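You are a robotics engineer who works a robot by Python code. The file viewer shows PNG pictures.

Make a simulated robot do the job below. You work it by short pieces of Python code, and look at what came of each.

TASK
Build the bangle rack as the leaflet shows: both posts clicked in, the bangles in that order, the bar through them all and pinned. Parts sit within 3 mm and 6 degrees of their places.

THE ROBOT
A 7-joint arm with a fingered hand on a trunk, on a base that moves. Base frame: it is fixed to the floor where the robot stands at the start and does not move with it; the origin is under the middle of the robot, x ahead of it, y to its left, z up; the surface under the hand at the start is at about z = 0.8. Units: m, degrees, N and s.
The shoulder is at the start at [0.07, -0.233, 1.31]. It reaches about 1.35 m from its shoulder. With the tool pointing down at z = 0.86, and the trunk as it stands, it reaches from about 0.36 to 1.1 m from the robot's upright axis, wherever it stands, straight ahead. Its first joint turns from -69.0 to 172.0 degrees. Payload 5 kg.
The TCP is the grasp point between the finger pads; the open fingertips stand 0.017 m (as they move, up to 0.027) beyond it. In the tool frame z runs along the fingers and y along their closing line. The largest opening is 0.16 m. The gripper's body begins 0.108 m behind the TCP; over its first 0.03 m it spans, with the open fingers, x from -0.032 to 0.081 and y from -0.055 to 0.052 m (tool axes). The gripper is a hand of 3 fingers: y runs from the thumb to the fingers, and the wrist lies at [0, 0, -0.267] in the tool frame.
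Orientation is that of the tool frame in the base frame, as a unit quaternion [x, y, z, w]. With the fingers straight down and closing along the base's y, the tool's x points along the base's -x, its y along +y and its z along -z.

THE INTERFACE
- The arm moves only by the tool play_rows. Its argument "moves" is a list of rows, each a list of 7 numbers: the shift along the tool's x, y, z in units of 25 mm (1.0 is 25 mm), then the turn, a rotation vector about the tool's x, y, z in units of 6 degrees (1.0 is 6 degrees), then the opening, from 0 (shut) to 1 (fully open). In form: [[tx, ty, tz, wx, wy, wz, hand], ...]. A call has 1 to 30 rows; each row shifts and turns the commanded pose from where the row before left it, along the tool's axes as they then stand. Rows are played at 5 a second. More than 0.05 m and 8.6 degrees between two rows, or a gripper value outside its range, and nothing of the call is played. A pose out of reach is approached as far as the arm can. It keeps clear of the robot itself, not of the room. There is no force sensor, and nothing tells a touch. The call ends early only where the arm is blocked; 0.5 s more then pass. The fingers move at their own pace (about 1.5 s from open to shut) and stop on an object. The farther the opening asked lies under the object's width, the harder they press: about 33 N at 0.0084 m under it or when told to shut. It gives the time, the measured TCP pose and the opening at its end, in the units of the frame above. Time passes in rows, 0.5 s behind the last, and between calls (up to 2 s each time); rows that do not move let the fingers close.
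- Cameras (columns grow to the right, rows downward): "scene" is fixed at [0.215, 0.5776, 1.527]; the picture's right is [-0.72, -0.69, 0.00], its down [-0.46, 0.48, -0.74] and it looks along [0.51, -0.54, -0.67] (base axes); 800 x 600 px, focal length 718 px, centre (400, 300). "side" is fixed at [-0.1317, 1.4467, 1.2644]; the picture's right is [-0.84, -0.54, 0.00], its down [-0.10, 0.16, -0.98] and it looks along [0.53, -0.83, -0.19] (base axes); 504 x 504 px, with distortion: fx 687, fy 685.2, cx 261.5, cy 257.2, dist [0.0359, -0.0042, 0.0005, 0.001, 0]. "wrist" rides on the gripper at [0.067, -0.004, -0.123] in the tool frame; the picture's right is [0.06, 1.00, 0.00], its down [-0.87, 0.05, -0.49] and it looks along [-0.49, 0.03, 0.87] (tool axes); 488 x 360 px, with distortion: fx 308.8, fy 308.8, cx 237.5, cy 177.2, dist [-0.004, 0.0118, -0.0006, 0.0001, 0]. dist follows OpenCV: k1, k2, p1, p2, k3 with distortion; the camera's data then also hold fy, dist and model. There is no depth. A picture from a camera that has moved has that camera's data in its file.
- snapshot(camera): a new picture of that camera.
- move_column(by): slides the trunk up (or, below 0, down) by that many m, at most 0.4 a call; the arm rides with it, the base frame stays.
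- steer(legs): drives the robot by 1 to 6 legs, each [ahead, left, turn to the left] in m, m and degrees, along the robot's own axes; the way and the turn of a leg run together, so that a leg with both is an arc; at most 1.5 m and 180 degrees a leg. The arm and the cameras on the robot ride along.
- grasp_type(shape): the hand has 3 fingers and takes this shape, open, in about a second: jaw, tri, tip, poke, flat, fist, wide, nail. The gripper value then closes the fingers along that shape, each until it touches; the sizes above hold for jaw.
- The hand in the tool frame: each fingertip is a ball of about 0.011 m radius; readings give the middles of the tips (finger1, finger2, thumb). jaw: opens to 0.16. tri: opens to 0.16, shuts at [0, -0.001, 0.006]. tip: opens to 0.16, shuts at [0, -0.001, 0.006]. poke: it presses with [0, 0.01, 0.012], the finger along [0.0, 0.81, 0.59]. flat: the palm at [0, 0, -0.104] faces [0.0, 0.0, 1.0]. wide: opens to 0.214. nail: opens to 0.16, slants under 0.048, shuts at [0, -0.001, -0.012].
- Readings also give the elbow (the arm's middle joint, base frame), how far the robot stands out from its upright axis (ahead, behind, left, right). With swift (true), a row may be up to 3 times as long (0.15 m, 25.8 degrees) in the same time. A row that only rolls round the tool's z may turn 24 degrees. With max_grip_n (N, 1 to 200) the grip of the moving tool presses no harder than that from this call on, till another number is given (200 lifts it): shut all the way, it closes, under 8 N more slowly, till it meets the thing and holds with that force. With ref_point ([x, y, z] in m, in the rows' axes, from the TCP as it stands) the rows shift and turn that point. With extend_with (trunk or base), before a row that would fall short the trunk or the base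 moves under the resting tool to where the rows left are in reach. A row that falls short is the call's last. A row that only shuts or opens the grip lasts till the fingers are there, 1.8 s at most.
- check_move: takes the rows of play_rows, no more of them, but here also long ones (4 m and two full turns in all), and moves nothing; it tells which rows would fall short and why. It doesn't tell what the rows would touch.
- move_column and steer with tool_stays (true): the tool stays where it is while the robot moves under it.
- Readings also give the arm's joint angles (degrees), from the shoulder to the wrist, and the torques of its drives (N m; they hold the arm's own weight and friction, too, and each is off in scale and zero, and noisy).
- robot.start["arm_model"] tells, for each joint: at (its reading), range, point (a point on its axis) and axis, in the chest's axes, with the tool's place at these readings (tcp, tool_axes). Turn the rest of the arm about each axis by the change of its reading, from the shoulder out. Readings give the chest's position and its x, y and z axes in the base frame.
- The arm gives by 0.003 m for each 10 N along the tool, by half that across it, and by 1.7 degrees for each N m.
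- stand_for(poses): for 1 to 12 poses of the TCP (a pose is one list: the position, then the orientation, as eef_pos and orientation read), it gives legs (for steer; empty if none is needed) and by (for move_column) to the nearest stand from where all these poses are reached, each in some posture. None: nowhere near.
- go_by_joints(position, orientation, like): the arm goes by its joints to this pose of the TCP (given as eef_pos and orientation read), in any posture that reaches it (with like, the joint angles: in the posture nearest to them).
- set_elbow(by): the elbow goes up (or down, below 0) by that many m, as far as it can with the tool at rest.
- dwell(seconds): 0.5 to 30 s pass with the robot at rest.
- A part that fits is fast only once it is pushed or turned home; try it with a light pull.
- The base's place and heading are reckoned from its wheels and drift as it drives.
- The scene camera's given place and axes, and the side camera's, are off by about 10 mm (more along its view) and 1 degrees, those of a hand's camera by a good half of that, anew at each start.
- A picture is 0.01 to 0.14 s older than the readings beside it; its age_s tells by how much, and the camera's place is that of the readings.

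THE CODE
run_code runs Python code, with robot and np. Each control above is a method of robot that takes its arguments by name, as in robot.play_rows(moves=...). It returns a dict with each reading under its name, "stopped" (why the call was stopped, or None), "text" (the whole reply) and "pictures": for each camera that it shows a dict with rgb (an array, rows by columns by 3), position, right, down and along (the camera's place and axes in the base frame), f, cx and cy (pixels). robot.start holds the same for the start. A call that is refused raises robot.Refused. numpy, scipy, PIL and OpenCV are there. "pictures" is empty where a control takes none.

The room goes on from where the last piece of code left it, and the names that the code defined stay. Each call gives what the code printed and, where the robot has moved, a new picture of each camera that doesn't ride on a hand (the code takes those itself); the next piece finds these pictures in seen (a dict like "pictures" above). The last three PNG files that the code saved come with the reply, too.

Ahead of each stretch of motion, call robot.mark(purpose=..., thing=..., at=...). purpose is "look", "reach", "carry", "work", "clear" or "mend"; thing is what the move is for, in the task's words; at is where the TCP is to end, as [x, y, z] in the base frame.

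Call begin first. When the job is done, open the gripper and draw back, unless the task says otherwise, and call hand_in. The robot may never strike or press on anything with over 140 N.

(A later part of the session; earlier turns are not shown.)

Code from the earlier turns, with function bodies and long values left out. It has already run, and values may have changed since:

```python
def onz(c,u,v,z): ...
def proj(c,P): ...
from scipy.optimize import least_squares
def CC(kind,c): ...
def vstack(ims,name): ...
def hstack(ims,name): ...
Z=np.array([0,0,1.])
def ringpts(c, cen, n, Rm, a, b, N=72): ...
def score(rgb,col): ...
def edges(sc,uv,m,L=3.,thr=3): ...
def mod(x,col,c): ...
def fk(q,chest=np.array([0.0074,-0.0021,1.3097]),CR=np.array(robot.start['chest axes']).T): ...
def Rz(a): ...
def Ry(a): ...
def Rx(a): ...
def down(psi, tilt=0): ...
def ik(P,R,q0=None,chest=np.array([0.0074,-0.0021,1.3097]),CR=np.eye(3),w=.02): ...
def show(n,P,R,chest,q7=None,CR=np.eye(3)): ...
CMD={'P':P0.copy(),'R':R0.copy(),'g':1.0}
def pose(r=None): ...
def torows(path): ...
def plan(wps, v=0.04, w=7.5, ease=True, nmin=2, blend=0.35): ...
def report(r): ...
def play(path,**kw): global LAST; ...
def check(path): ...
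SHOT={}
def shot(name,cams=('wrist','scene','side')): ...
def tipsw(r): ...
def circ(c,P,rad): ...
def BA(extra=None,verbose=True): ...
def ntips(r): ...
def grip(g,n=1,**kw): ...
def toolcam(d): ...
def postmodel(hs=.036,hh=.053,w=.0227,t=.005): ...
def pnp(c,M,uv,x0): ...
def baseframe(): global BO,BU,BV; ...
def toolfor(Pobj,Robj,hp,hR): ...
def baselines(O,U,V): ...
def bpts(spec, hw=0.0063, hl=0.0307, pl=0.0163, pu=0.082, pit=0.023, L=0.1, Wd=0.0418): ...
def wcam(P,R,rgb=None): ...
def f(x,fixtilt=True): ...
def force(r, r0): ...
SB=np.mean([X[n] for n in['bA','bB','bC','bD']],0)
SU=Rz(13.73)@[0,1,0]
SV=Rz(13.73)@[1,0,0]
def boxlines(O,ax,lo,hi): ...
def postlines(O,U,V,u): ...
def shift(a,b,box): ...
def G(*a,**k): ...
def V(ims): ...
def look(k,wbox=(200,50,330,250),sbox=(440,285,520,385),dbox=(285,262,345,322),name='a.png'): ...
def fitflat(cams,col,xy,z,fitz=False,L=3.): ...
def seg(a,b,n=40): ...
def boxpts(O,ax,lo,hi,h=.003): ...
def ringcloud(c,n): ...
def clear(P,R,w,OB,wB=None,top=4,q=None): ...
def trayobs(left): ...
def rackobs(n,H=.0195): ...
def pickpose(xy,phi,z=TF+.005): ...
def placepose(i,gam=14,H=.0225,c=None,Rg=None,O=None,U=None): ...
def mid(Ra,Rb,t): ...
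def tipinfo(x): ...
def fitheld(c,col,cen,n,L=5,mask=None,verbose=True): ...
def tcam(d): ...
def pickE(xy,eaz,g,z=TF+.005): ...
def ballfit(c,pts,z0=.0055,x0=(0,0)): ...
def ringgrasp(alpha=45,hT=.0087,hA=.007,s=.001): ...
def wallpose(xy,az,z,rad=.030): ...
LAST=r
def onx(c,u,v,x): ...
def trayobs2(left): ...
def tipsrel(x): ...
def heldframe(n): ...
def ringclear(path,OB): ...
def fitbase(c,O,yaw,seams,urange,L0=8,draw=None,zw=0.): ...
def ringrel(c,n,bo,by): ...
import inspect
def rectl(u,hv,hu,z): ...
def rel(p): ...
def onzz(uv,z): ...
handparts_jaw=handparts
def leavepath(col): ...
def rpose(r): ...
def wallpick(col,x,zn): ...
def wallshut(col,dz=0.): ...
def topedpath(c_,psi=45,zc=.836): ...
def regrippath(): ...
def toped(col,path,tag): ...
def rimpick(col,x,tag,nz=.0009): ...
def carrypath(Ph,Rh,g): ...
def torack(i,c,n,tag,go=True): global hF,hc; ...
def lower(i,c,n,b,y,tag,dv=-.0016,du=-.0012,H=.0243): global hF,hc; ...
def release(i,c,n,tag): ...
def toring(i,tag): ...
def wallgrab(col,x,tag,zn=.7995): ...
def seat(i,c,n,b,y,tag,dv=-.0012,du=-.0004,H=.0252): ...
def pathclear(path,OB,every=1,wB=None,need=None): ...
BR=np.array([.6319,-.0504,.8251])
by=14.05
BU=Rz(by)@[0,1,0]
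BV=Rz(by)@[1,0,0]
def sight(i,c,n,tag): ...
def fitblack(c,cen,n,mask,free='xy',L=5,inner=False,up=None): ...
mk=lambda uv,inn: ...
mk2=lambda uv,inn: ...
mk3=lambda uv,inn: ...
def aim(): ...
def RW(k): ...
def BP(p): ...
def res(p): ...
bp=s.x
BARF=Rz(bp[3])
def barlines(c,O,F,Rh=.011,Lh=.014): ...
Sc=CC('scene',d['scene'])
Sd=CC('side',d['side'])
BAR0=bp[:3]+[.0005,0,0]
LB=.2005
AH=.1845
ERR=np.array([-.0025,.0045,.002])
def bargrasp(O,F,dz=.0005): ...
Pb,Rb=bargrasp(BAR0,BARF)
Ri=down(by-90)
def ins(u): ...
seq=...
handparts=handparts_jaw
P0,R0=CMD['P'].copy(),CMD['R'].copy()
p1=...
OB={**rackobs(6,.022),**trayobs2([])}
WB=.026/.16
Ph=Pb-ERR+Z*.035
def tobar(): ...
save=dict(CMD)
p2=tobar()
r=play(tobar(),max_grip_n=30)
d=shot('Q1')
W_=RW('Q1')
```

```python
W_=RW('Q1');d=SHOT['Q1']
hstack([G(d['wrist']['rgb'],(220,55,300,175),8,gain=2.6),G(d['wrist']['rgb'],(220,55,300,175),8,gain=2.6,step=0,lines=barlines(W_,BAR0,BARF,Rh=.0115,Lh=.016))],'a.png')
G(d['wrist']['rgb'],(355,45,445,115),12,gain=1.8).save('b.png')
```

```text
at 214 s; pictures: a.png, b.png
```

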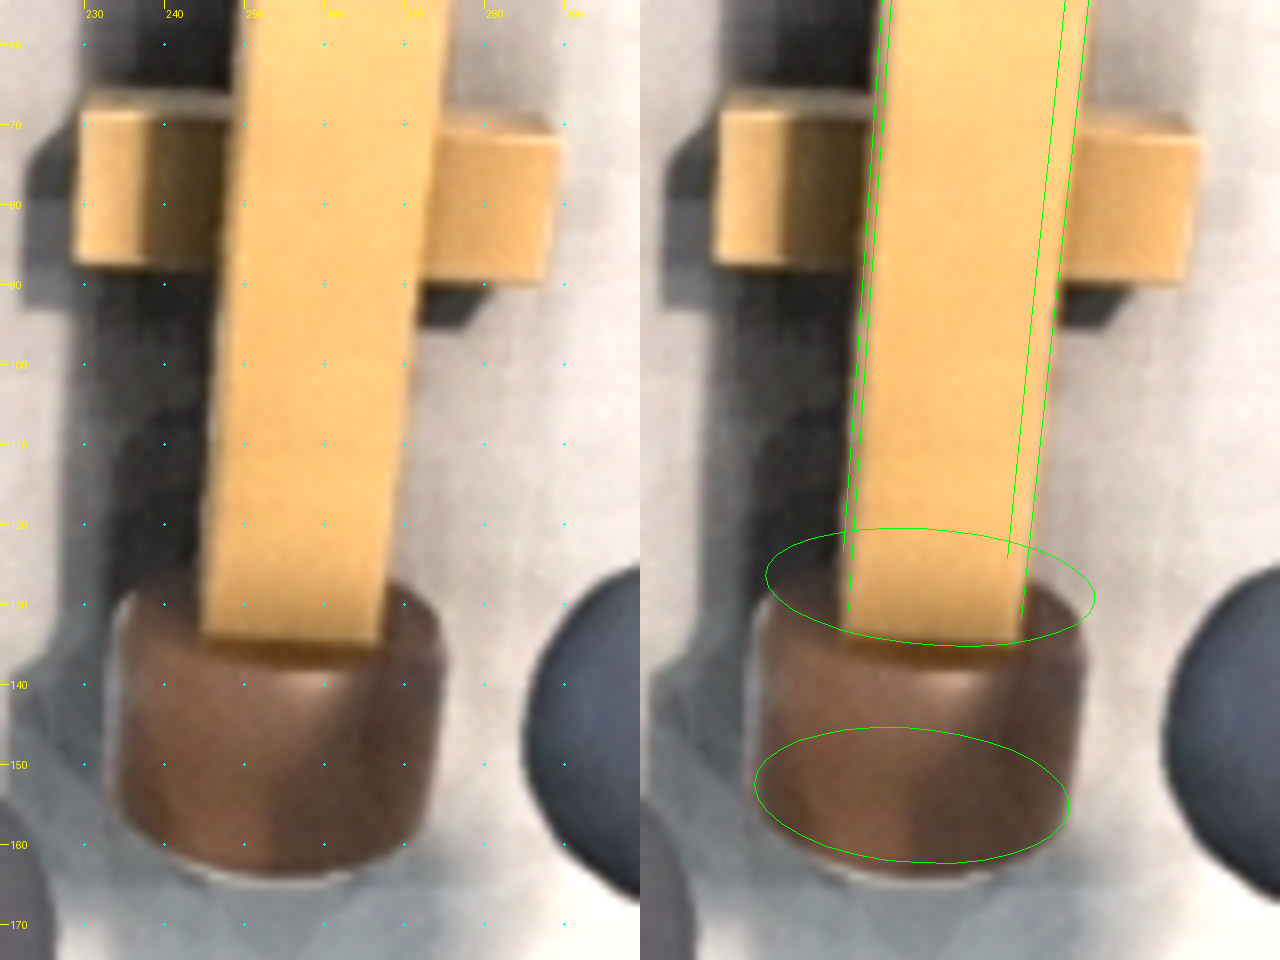

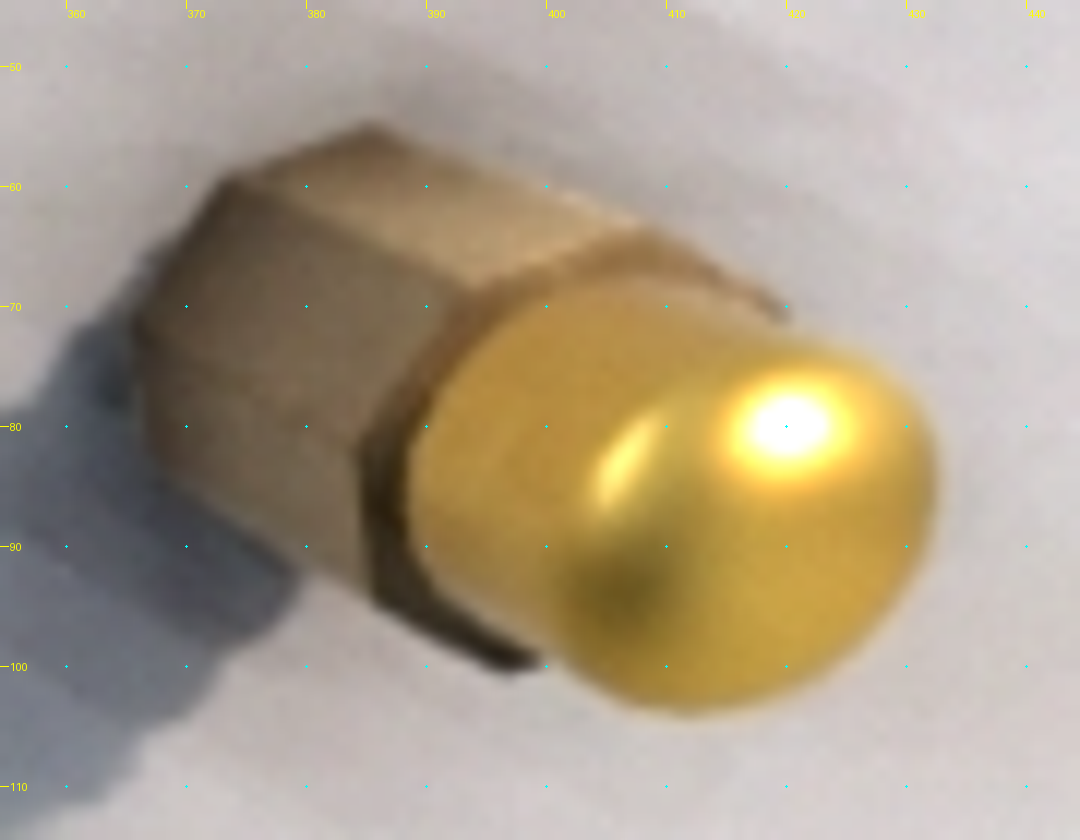

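```python
BAR1=BAR0-BARF[:,0]*.0009+BARF[:,1]*.0001
Pb=BAR1+BARF@[-.008,.0016,0]+Z*.0068
err=np.array(LAST['eef_pos'])-CMD['P'];Pc=Pb-err-[0,.0004,0]
robot.mark(purpose='reach',thing='bar',at=Pc.tolist())
r=play(plan([(Pc+Z*.018,Rb,WB),(Pc,Rb,WB)],v=.01),max_grip_n=30)
print('off target (a,b,z) mm',((np.array(r['eef_pos'])-Pb)@BARF*1e3).round(1))
d=shot('Q2');W_=RW('Q2')
hstack([G(d['wrist']['rgb'],(160,0,360,240),4,gain=2.2,step=0,lines=barlines(W_,BAR1,BARF,Rh=.012,Lh=.016)),G(d['side']['rgb'],(110,270,180,335),14,step=0,gain=1.8)],'a.png')
```

```text
t 215.5 stopped None pos [0.9656 0.2406 0.8253] err mm [-2.5  7.   1.6] rot err [ 0.35 -0.1  -0.23] w 0.025
  q [99.2, 3.5, -125.5, 70.3, -59.0, 19.6, 66.4] tq [66.15, 4.87, 17.74, -8.43, -0.32, 0.23, -0.06] tips [[0.015, 0.024, 0.0067], [-0.0154, 0.0231, 0.0056], [-0.0009, -0.0253, 0.0055]] elbow [0.6958, -0.054, 1.3765] chest [0.0774, 0.1826, 1.3075]
off target (a,b,z) mm [ 0.9 -2.7 -0.4]
at 215 s; pictures: scene, side, a.png
```

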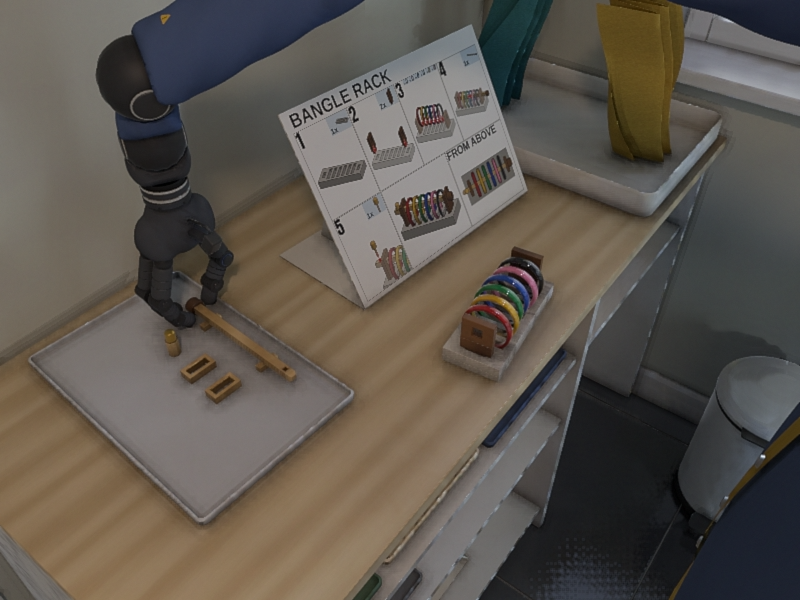

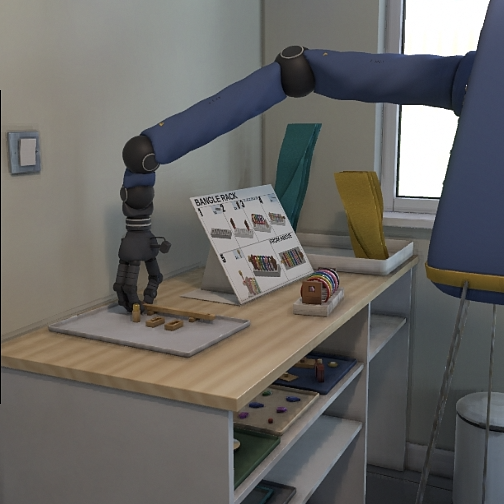

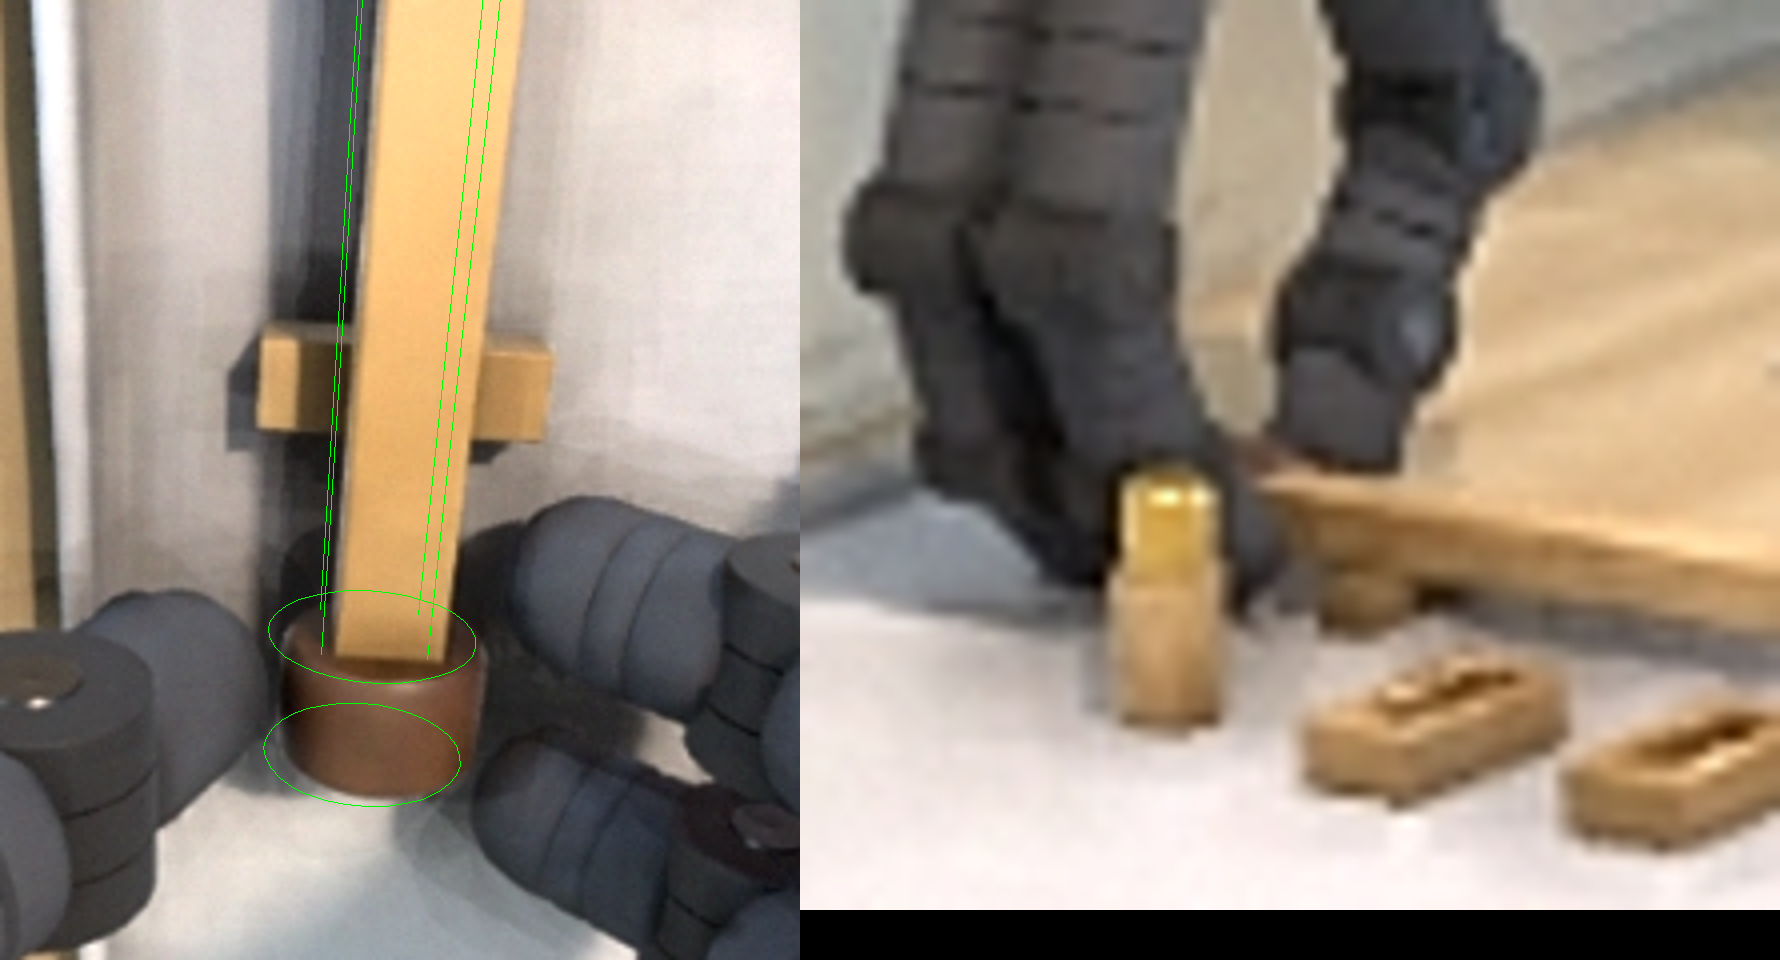

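```python
def woodscore(rgb):
    a=np.asarray(rgb).astype(float);return a[...,0]-a[...,2]
def bartop(d,O,F,arange=(.002,.058),L0=6,freez=False,draw=None,skip=(),sc=None):
    # fits y, yaw (and z) of the shaft's top face in the tool frame
    c=tcam(d);sc=woodscore(c['rgb']) if sc is None else sc;w=.0059
    A=np.array([a for a in np.linspace(*arange,60) if not any(lo<a<hi for lo,hi in skip)])
    def st(x): return O+F[:,1]*x[0]+F[:,2]*x[2],F@Rz(x[1]*1e3)
    def md(x):
        o,f=st(x);U=[];Mn=[]
        for sg in(1,-1):
            Pm=np.c_[A,np.full(len(A),sg*w),np.full(len(A),w)]@f.T+o;uv=proj(c,Pm);t=proj(c,Pm+f[:,0]*1e-3)-uv
            m=np.stack([t[:,1],-t[:,0]],1);m/=np.linalg.norm(m,axis=1)[:,None];m*=np.sign((m*(proj(c,Pm+f[:,1]*sg*1e-3)-uv)).sum(1))[:,None];U.append(uv);Mn.append(m)
        return np.vstack(U),np.vstack(Mn)
    x=np.zeros(3)
    for L in(L0,3,2,2):
        uv,m=md(x);q,ok=edges(sc,uv,m,L=L,thr=3);ok&=uv[:,1]>2
        def r(y):
            uv,m=md(y);return np.r_[((uv-q)*m).sum(1)[ok],0 if freez else y[2]*1e5]
        s=least_squares(r,x,loss='cauchy',f_scale=.3,x_scale=1e-3);x=s.x
    o,f=st(x);print('bar in tool',(o*1e3).round(2),'yaw',np.degrees(np.arctan2(f[1,0],f[0,0])).round(2),'med',np.median(abs(s.fun)).round(2),ok.sum())
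    return o,f,q[ok]
FT=np.array([[1.,0,0],[0,-1,0],[0,0,-1]])
o2,f2,q=bartop(SHOT['Q2'],np.array([.008,.001,.0066]),FT,skip=((.012,.032),))
_=bartop(SHOT['Q2'],np.array([.008,.001,.0066]),FT,skip=((.012,.032),),freez=True)
c=tcam(SHOT['Q2'])
def ontool(uv,z): return onz(c,*uv,z)
print('junction',(ontool((257.5,164.6),.0007)*1e3).round(1))
G(c['rgb'],(215,110,320,230),8,gain=3,step=10,pts=q,lines=barlines(c,o2,f2,Rh=.012,Lh=.016)).save('a.png')
```

```text
bar in tool [8.   0.62 6.6 ] yaw 0.01 med 0.29 78
bar in tool [8.   0.38 4.43] yaw 0.02 med 0.07 78
junction [6.7 0.8 0.7]
at 215 s; pictures: a.png
```

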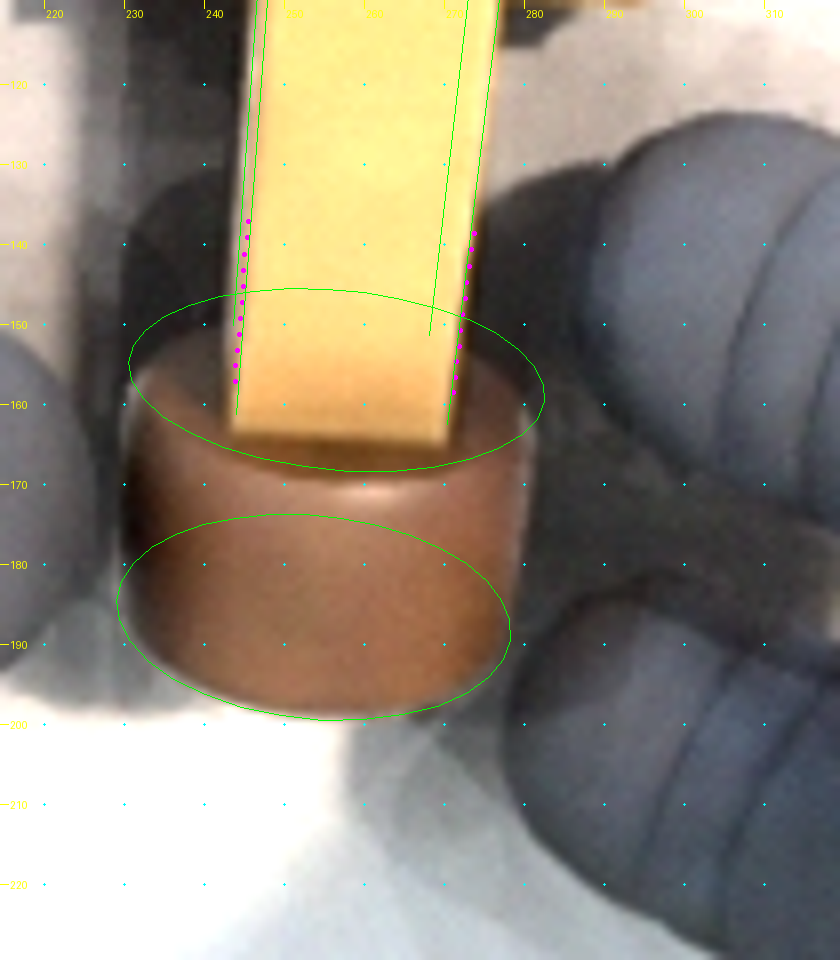

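```python
bp[4]=.006
P1=CMD['P']+Rb@[-.0007,-.0013,0];GB=.006/.16
r=play([(P1,Rb,.021/.16),(P1,Rb,GB)],max_grip_n=22)
d=shot('Q3');o3,f3,q=bartop(d,np.array([.0075,.002,.0066]),FT,skip=((.012,.032),))
assert .012<r['gripper_width']<.023
robot.mark(purpose='carry',thing='bar',at=(P1+Z*.03).tolist())
r=play([(P1+Z*h,Rb,GB) for h in(.003,.010,.020,.028,.032)],max_grip_n=22)
d=shot('Q4');o4,f4,q=bartop(d,o3,f3)
hstack([G(SHOT[k]['wrist']['rgb'],(190,0,340,240),3.6,gain=2.2,step=0,lines=barlines(tcam(SHOT[k]),o,f,Rh=.012,Lh=.016)) for k,o,f in(('Q3',o3,f3),('Q4',o4,f4))]+[V([G(SHOT[k]['side']['rgb'],(115,275,230,335),7,step=0,gain=1.8) for k in('Q3','Q4')])],'a.png')
```

```text
t 216.5 stopped None pos [0.9665 0.2381 0.8254] err mm [-2.4  5.8  1.7] rot err [ 0.35 -0.1  -0.23] w 0.0144
  q [99.2, 3.6, -125.5, 70.3, -59.0, 19.6, 66.3] tq [64.69, 2.76, 16.4, -8.59, -0.58, 0.33, 0.04] tips [[0.0153, 0.0165, 0.0066], [-0.0148, 0.0168, 0.0058], [-0.0002, -0.0192, 0.0046]] elbow [0.6988, -0.0521, 1.376] chest [0.0773, 0.1826, 1.3075]
bar in tool [7.5  1.99 6.6 ] yaw 0.14 med 0.58 78
t 217.9 stopped None pos [0.9665 0.2376 0.8566] err mm [-2.4  5.3  0.9] rot err [ 0.35 -0.1  -0.23] w 0.0145
  q [101.2, 4.2, -124.3, 71.5, -60.6, 20.5, 66.3] tq [64.89, 3.76, 16.36, -7.65, -0.64, 0.04, -0.18] tips [[0.0153, 0.0165, 0.0066], [-0.0159, 0.0159, 0.0062], [-0.0003, -0.0178, 0.0046]] elbow [0.6966, -0.061, 1.3967] chest [0.0773, 0.1825, 1.3075]
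bar in tool [7.5  2.71 6.6 ] yaw -1.0 med 0.29 113
at 218 s; pictures: scene, side, a.png
```

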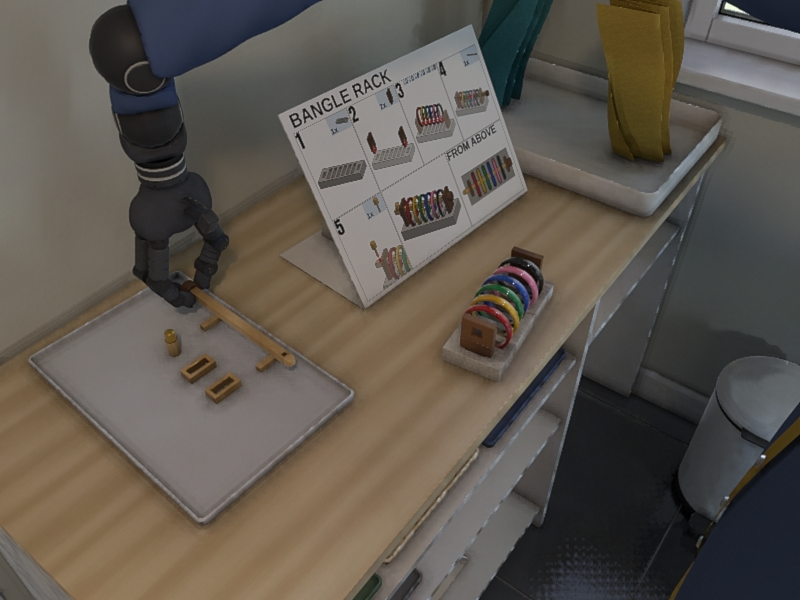

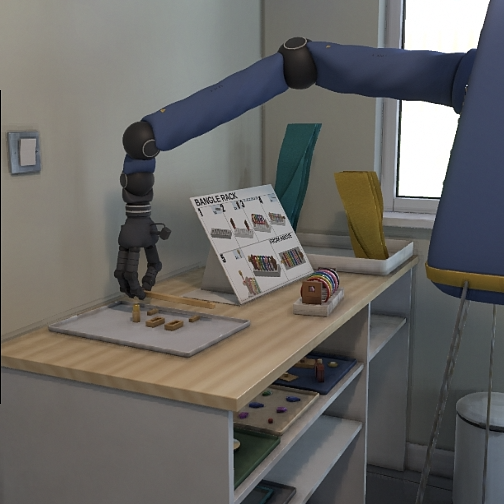

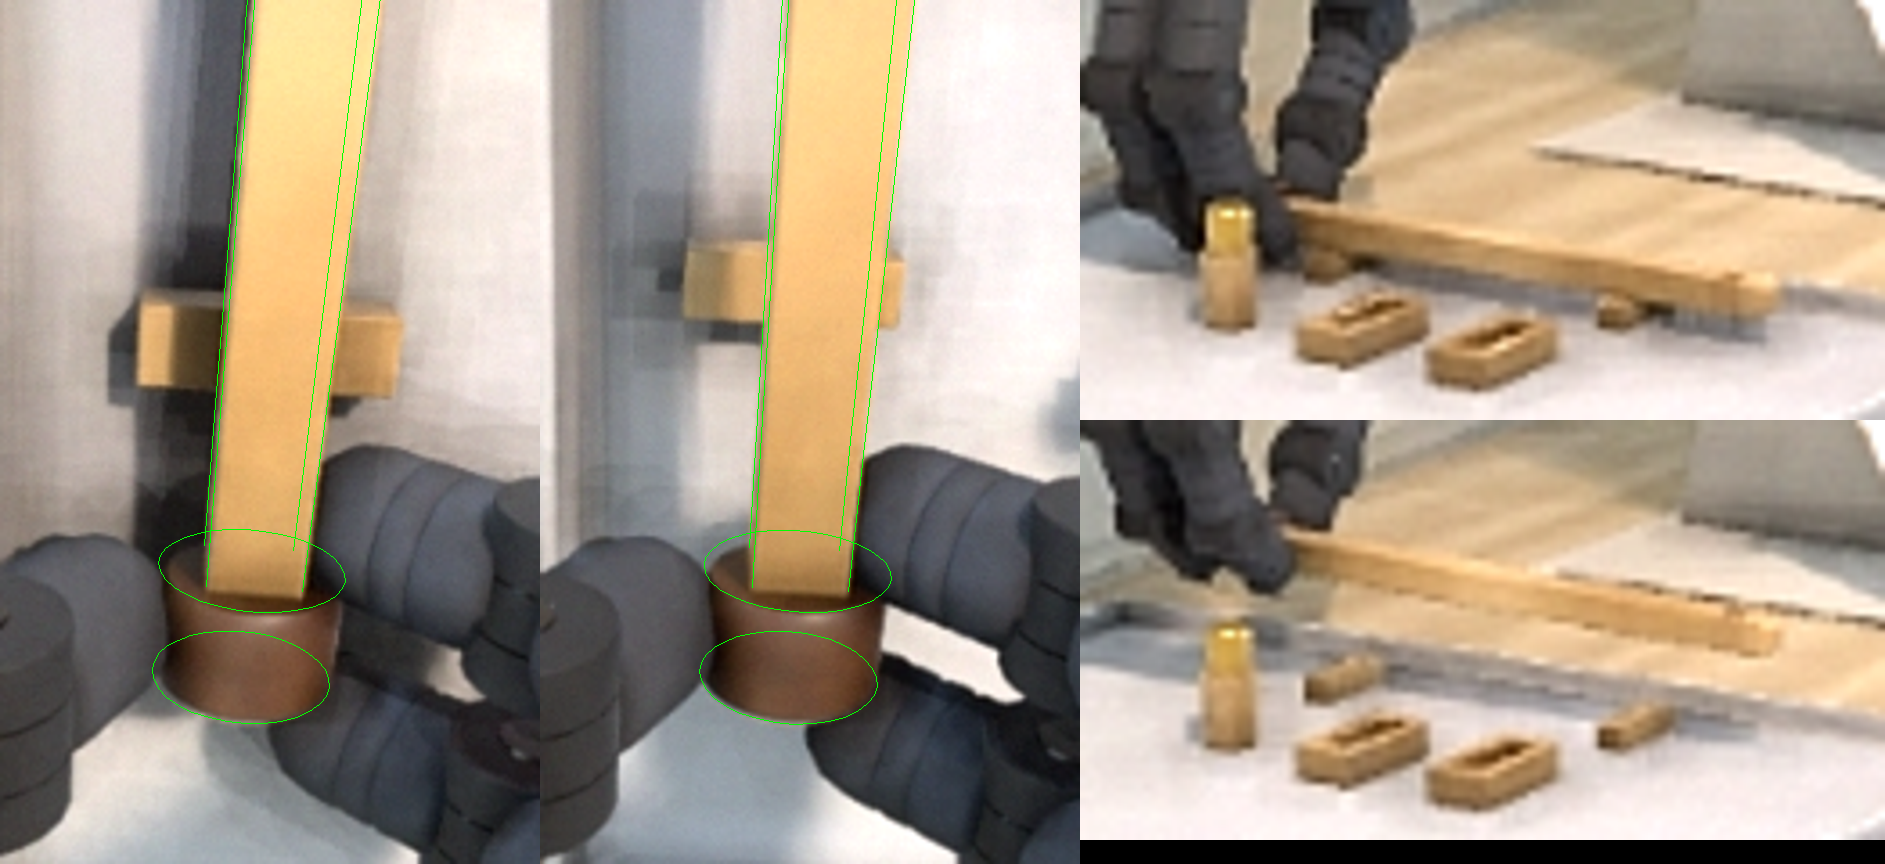

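```python
d=shot('Q5');print(robot.snapshot(camera='wrist').get('time'))
o5,f5,q=bartop(d,o4,f4)
def spot(rgb,uv,r=3.5,dark=True):
    g=np.asarray(rgb).astype(float)[...,0];uv=np.array(uv,float)
    for it in range(4):
        yy,xx=np.mgrid[int(uv[1])-6:int(uv[1])+8,int(uv[0])-6:int(uv[0])+8];p=g[yy,xx];dd=np.hypot(xx-uv[0],yy-uv[1])
        bg=np.percentile(p[(dd>r-.7)&(dd<r+.7)],50);w=np.clip(bg-p-.15*(bg-p[dd<r].min()),0,None)*(dd<r)
        uv=np.array([(w*xx).sum(),(w*yy).sum()])/w.sum()
    return uv
ims=[]
for k,uv in(('Q2',(286,369)),('Q3',(286,369)),('Q4',(283,355)),('Q5',(283,355))):
    s_=spot(SHOT[k]['scene']['rgb'],uv);print(k,s_.round(2));SHOT[k]['spot']=s_
    ims.append(G(SHOT[k]['scene']['rgb'],(265,340,305,390),11,gain=1.6,pts=[s_]))
hstack(ims,'a.png')
```

```text
None
bar in tool [7.5  2.68 6.6 ] yaw -0.95 med 0.29 114
Q2 [284.8  368.65]
Q3 [284.07 369.16]
Q4 [283.87 353.8 ]
Q5 [283.87 353.81]
at 218 s; pictures: a.png
```

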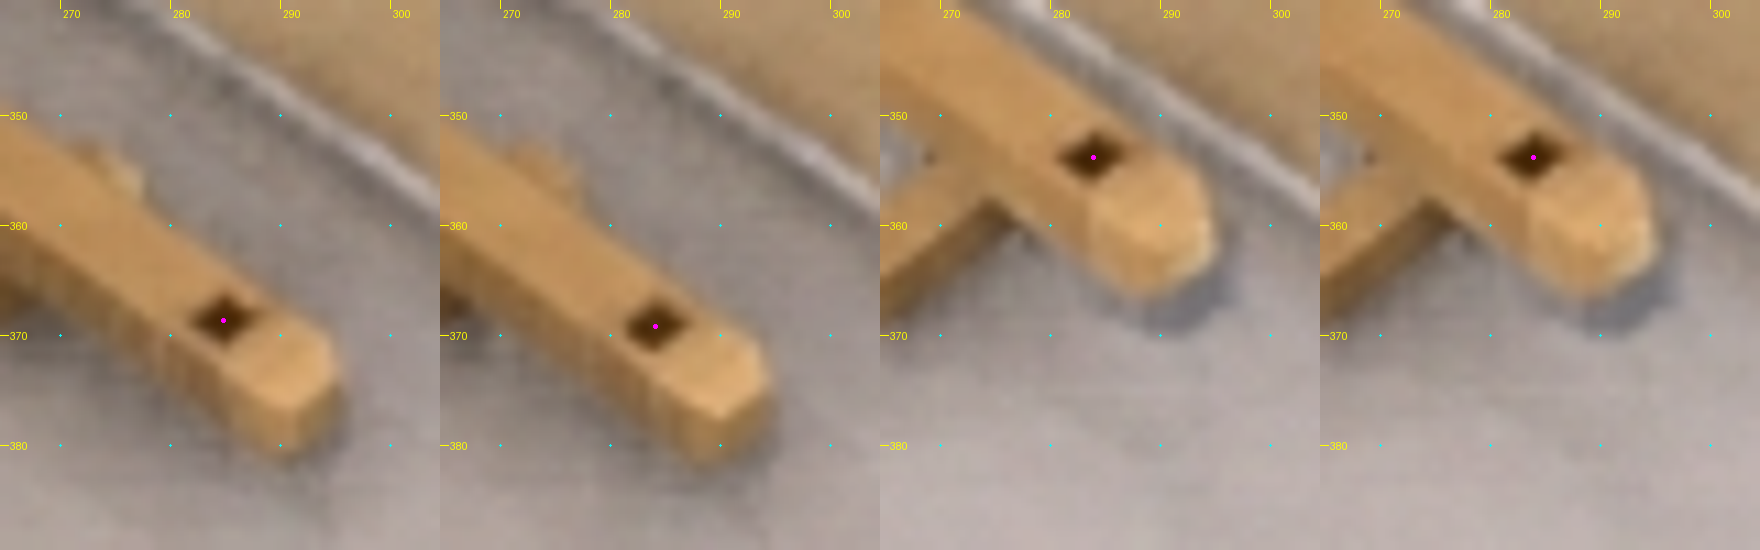

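```python
Sc=CC('scene',SHOT['Q2']['scene']);Sd=CC('side',SHOT['Q2']['side'])
H0=onz(Sc,*SHOT['Q2']['spot'],.8248);print('hole by scene',H0.round(4),'by wrist model',(BAR1+BARF@[AH,0,.006]).round(4))
for k,da in(('Q3',0),('Q4',0)):
    s=least_squares(lambda y:(proj(Sc,H0+BARF@[da,y[0],y[1]])-SHOT[k]['spot']).ravel(),[0,0],x_scale=1e-3);print(k,'hole moved b,z',(s.x*1e3).round(2))
    s=least_squares(lambda y:(proj(Sc,H0+BARF@[da+.001,y[0],y[1]])-SHOT[k]['spot']).ravel(),[0,0],x_scale=1e-3);print(k,' with a+1',(s.x*1e3).round(2))
# hand's rise, from the support block seen by the wrist camera
hstack([G(SHOT[k]['wrist']['rgb'],(222,55,312,120),10,gain=2.2) for k in('Q3','Q4')],'a.png')
for k in('Q2','Q3','Q4'):
    o_,f_,q=bartop(SHOT[k],o4,f4,arange=(.034,.058),freez=True);o_,f_,q=bartop(SHOT[k],o4,f4,arange=(.001,.012),freez=True)
```

```text
hole by scene [0.7713 0.2268 0.8248] by wrist model [0.7744 0.2288 0.8249]
Q3 hole moved b,z [-1.28  0.08]
Q3  with a+1 [-2.01  1.4 ]
Q4 hole moved b,z [ 2.32 26.36]
Q4  with a+1 [ 1.59 27.63]
bar in tool [7.46 0.37 4.48] yaw 0.04 med 0.09 120
bar in tool [7.46 0.27 3.79] yaw 0.32 med 0.07 120
bar in tool [7.48 1.67 2.66] yaw 0.16 med 0.1 120
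bar in tool [7.48 1.64 2.01] yaw 0.13 med 0.11 119
bar in tool [7.5  2.9  4.82] yaw -1.44 med 0.16 107
bar in tool [7.49 2.17 1.68] yaw -1.65 med 0.13 114
at 218 s; pictures: a.png
```

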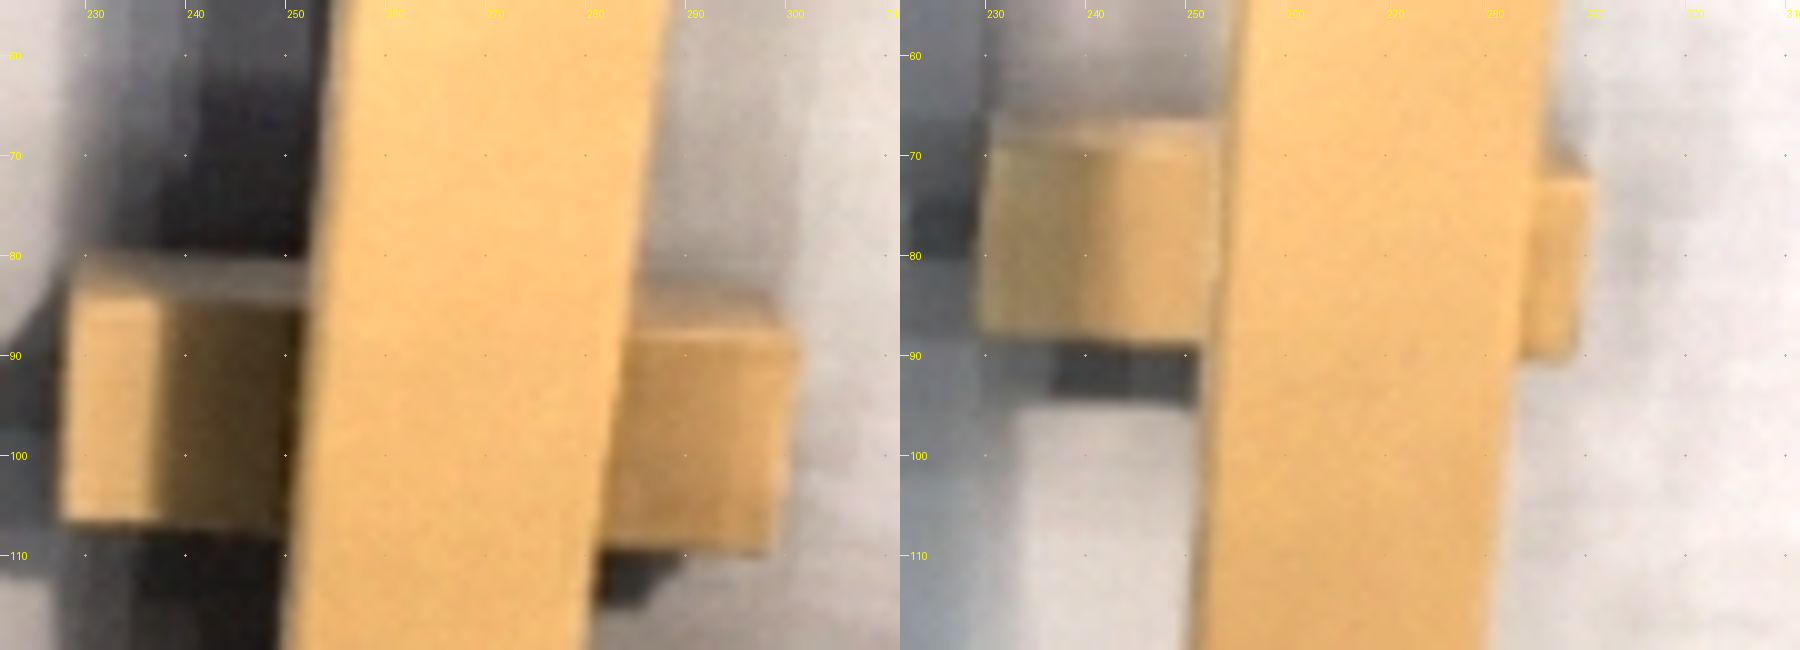

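```python
def inhand(yaw,pitch): return Rz(yaw)@Ry(-pitch)@FT   # pitch>0: tip hangs down (+z of the tool)
bO=np.array([.0072,.0026,.0063]);bF=inhand(-1.1,1.5);print(bF[:,0])
RF=np.stack([BU,-BV,Z],1)
def barpose(utip,dv=0,dz=0,B=None):
    B=BR if B is None else B
    return toolfor(B+BU*(utip-LB)+BV*dv+Z*(.0365+dz),RF,bO,bF)
ERK=np.array([-.002,.0035,0.])
Pi,Ri=barpose(-.087-.024,B=BR-ERK);print(Pi,Ri.round(3))
P0,R0=CMD['P'].copy(),CMD['R'].copy()
path=plan([(P0+[-.03,0,.06],mid(R0,Ri,.04),GB),(np.array([.76,.19,.95]),mid(R0,Ri,.5),GB),(np.array([.69,-.03,.95]),mid(R0,Ri,.9),GB),(Pi+Z*.065,Ri,GB),(Pi+Z*.02,Ri,GB),(Pi,Ri,GB)],v=.034,w=6)
OB={**rackobs(6,.022),**trayobs2([])};OB.pop('bar');OB['tub']=boxpts([.78,-.47,.8],np.eye(3),[-.18,-.05,0],[.18,.055,.05],.004)
pathclear(path,OB);check(path)
from scipy.spatial import cKDTree
T=cKDTree(np.vstack(list(OB.values())));A=np.c_[np.linspace(-.016,LB,60),np.zeros((60,2))]
print([round(T.query(p+(bO+A@bF.T)@R.T)[0].min()*1e3-8.5) for p,R,g in path])
```

```text
[ 0.9995 -0.0192  0.0262]
[ 0.7086 -0.3638  0.8677] [[-0.224  0.975 -0.006]
 [ 0.974  0.224  0.025]
 [ 0.026 -0.001 -1.   ]]
[(31.3, 'tub', '2tip', 28), (42.9, 'rim', 'Tnail', 0), (44.9, 'pin', '1tip', 0), (48.9, 'postN', 'Tnail', 18), (52.0, 'r5', 'Tnail', 17), (53.4, 'r4', 'Tnail', 17)]
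29 every row is in reach
fingertips at the last pose, as now bent (base frame): [[0.719, -0.341, 0.861], [0.724, -0.37, 0.86], [0.688, -0.363, 0.863]]
[50, 63, 80, 91, 99, 106, 112, 118, 124, 126, 118, 112, 106, 88, 74, 66, 60, 57, 54, 50, 47, 45, 43, 41, 41, 39, 22, 15, 15]
at 218 s; pictures: scene, side
```

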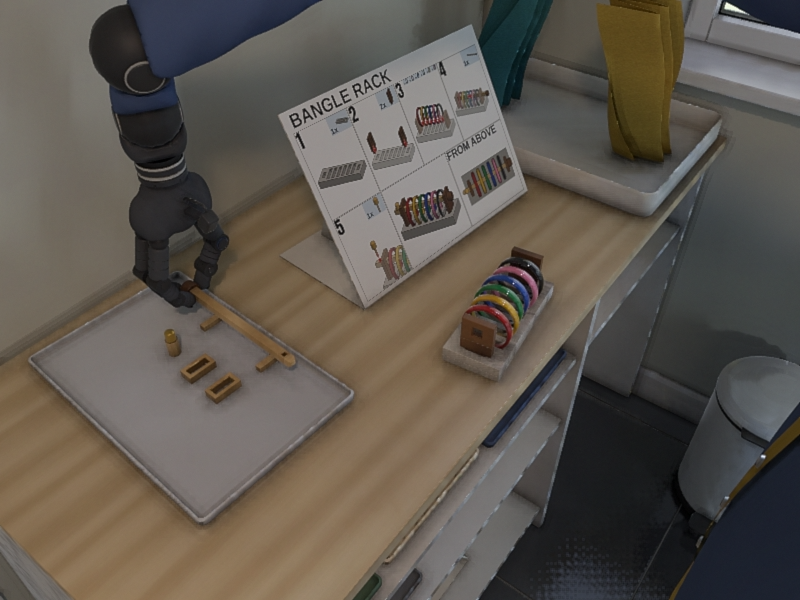

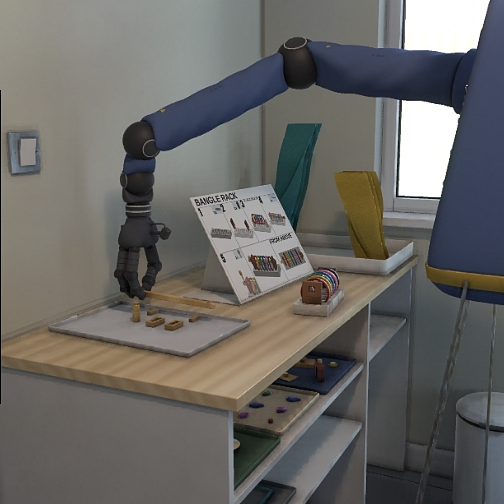

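```python
path=plan([(P0+[-.03,0,.06],mid(R0,Ri,.04),GB),(np.array([.76,.19,.95]),mid(R0,Ri,.5),GB),(np.array([.69,-.03,.955]),mid(R0,Ri,.9),GB),(Pi+Z*.072,Ri,GB),(Pi+Z*.035,Ri,GB)],v=.034,w=6)
pathclear(path,OB)
robot.mark(purpose='carry',thing='bar',at=Pi.tolist())
r=play(path,max_grip_n=22)
d=shot('Q6');o6,f6,q=bartop(d,bO,bF,sc=np.asarray(d['wrist']['rgb']).astype(float)[...,0]*-1+2*woodscore(d['wrist']['rgb']))
P,R=rpose(r);Sc=CC('scene',d['scene']);Sd=CC('side',d['side'])
hstack([G(d['wrist']['rgb'],(130,0,400,260),3,gain=1.6,step=0,pts=q),G(d['scene']['rgb'],(490,140,610,290),5.2,gain=1.6,lines=barlines(Sc,P+R@bO,R@bF,Rh=.012,Lh=.016)),G(d['side']['rgb'],(300,225,365,300),10.4,gain=1.6,lines=barlines(Sd,P+R@bO,R@bF,Rh=.012,Lh=.016))],'a.png')
```

```text
[(42.9, 'rim', 'Tnail', 0), (45.0, 'pin', '1tip', 0), (47.8, 'tub', '2nail', 27), (54.3, 'postN', 'Tnail', 18), (56.6, 'r5', 'Tnail', 17), (58.6, 'r4', 'Tnail', 17)]
t 224.1 stopped None pos [ 0.7054 -0.3608  0.9029] err mm [-3.2  3.   0.2] rot err [ 0.16 -0.18 -0.04] w 0.0136
  q [110.3, 71.2, -121.6, 109.3, -75.5, 3.0, 113.7] tq [34.08, -11.09, 20.24, -2.03, -0.36, 0.28, 0.06] tips [[0.015, 0.0159, 0.0055], [-0.0159, 0.0159, 0.0062], [-0.0003, -0.0178, 0.0046]] elbow [0.3428, -0.5695, 1.3651] chest [0.0733, 0.1765, 1.312]
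bar in tool [7.2  2.45 6.3 ] yaw -0.91 med 0.34 111
at 224 s; pictures: scene, side
```

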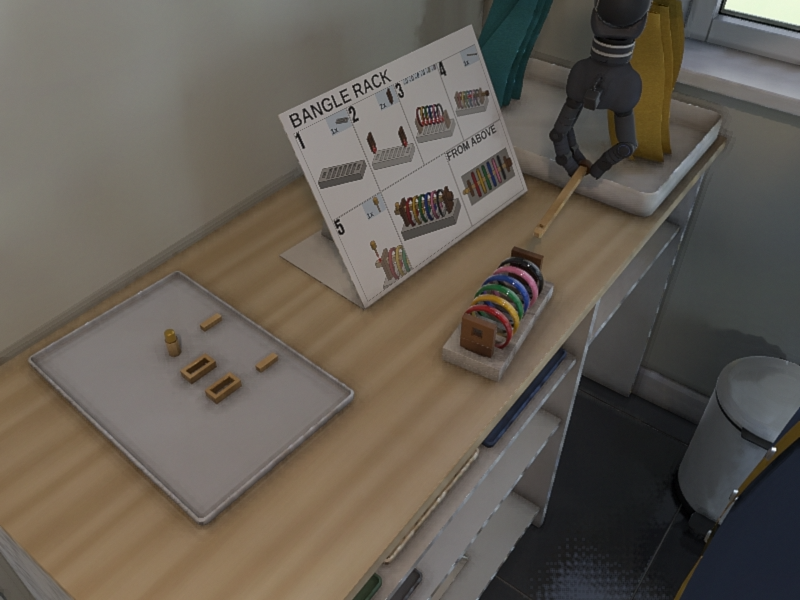

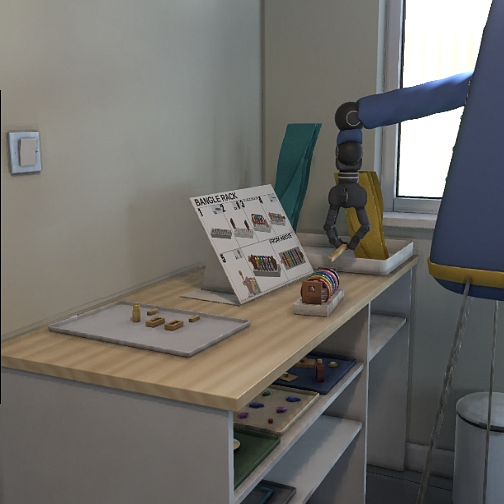

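```python
hstack([G(d['wrist']['rgb'],(130,0,400,260),2.4,gain=1.6,step=0,pts=q),G(d['scene']['rgb'],(490,140,610,290),5.2,gain=1.6,lines=barlines(Sc,P+R@bO,R@bF,Rh=.012,Lh=.016)),G(d['side']['rgb'],(305,230,360,300),10,gain=1.6,lines=barlines(Sd,P+R@bO,R@bF,Rh=.012,Lh=.016))],'q1.png')
hstack([G(d['scene']['rgb'],(500,205,570,295),11,gain=1.6,step=5),G(d['side']['rgb'],(305,232,360,295),15.7,gain=1.5,step=5)],'q2.png')
```

```text
at 224 s; pictures: q1.png, q2.png
```

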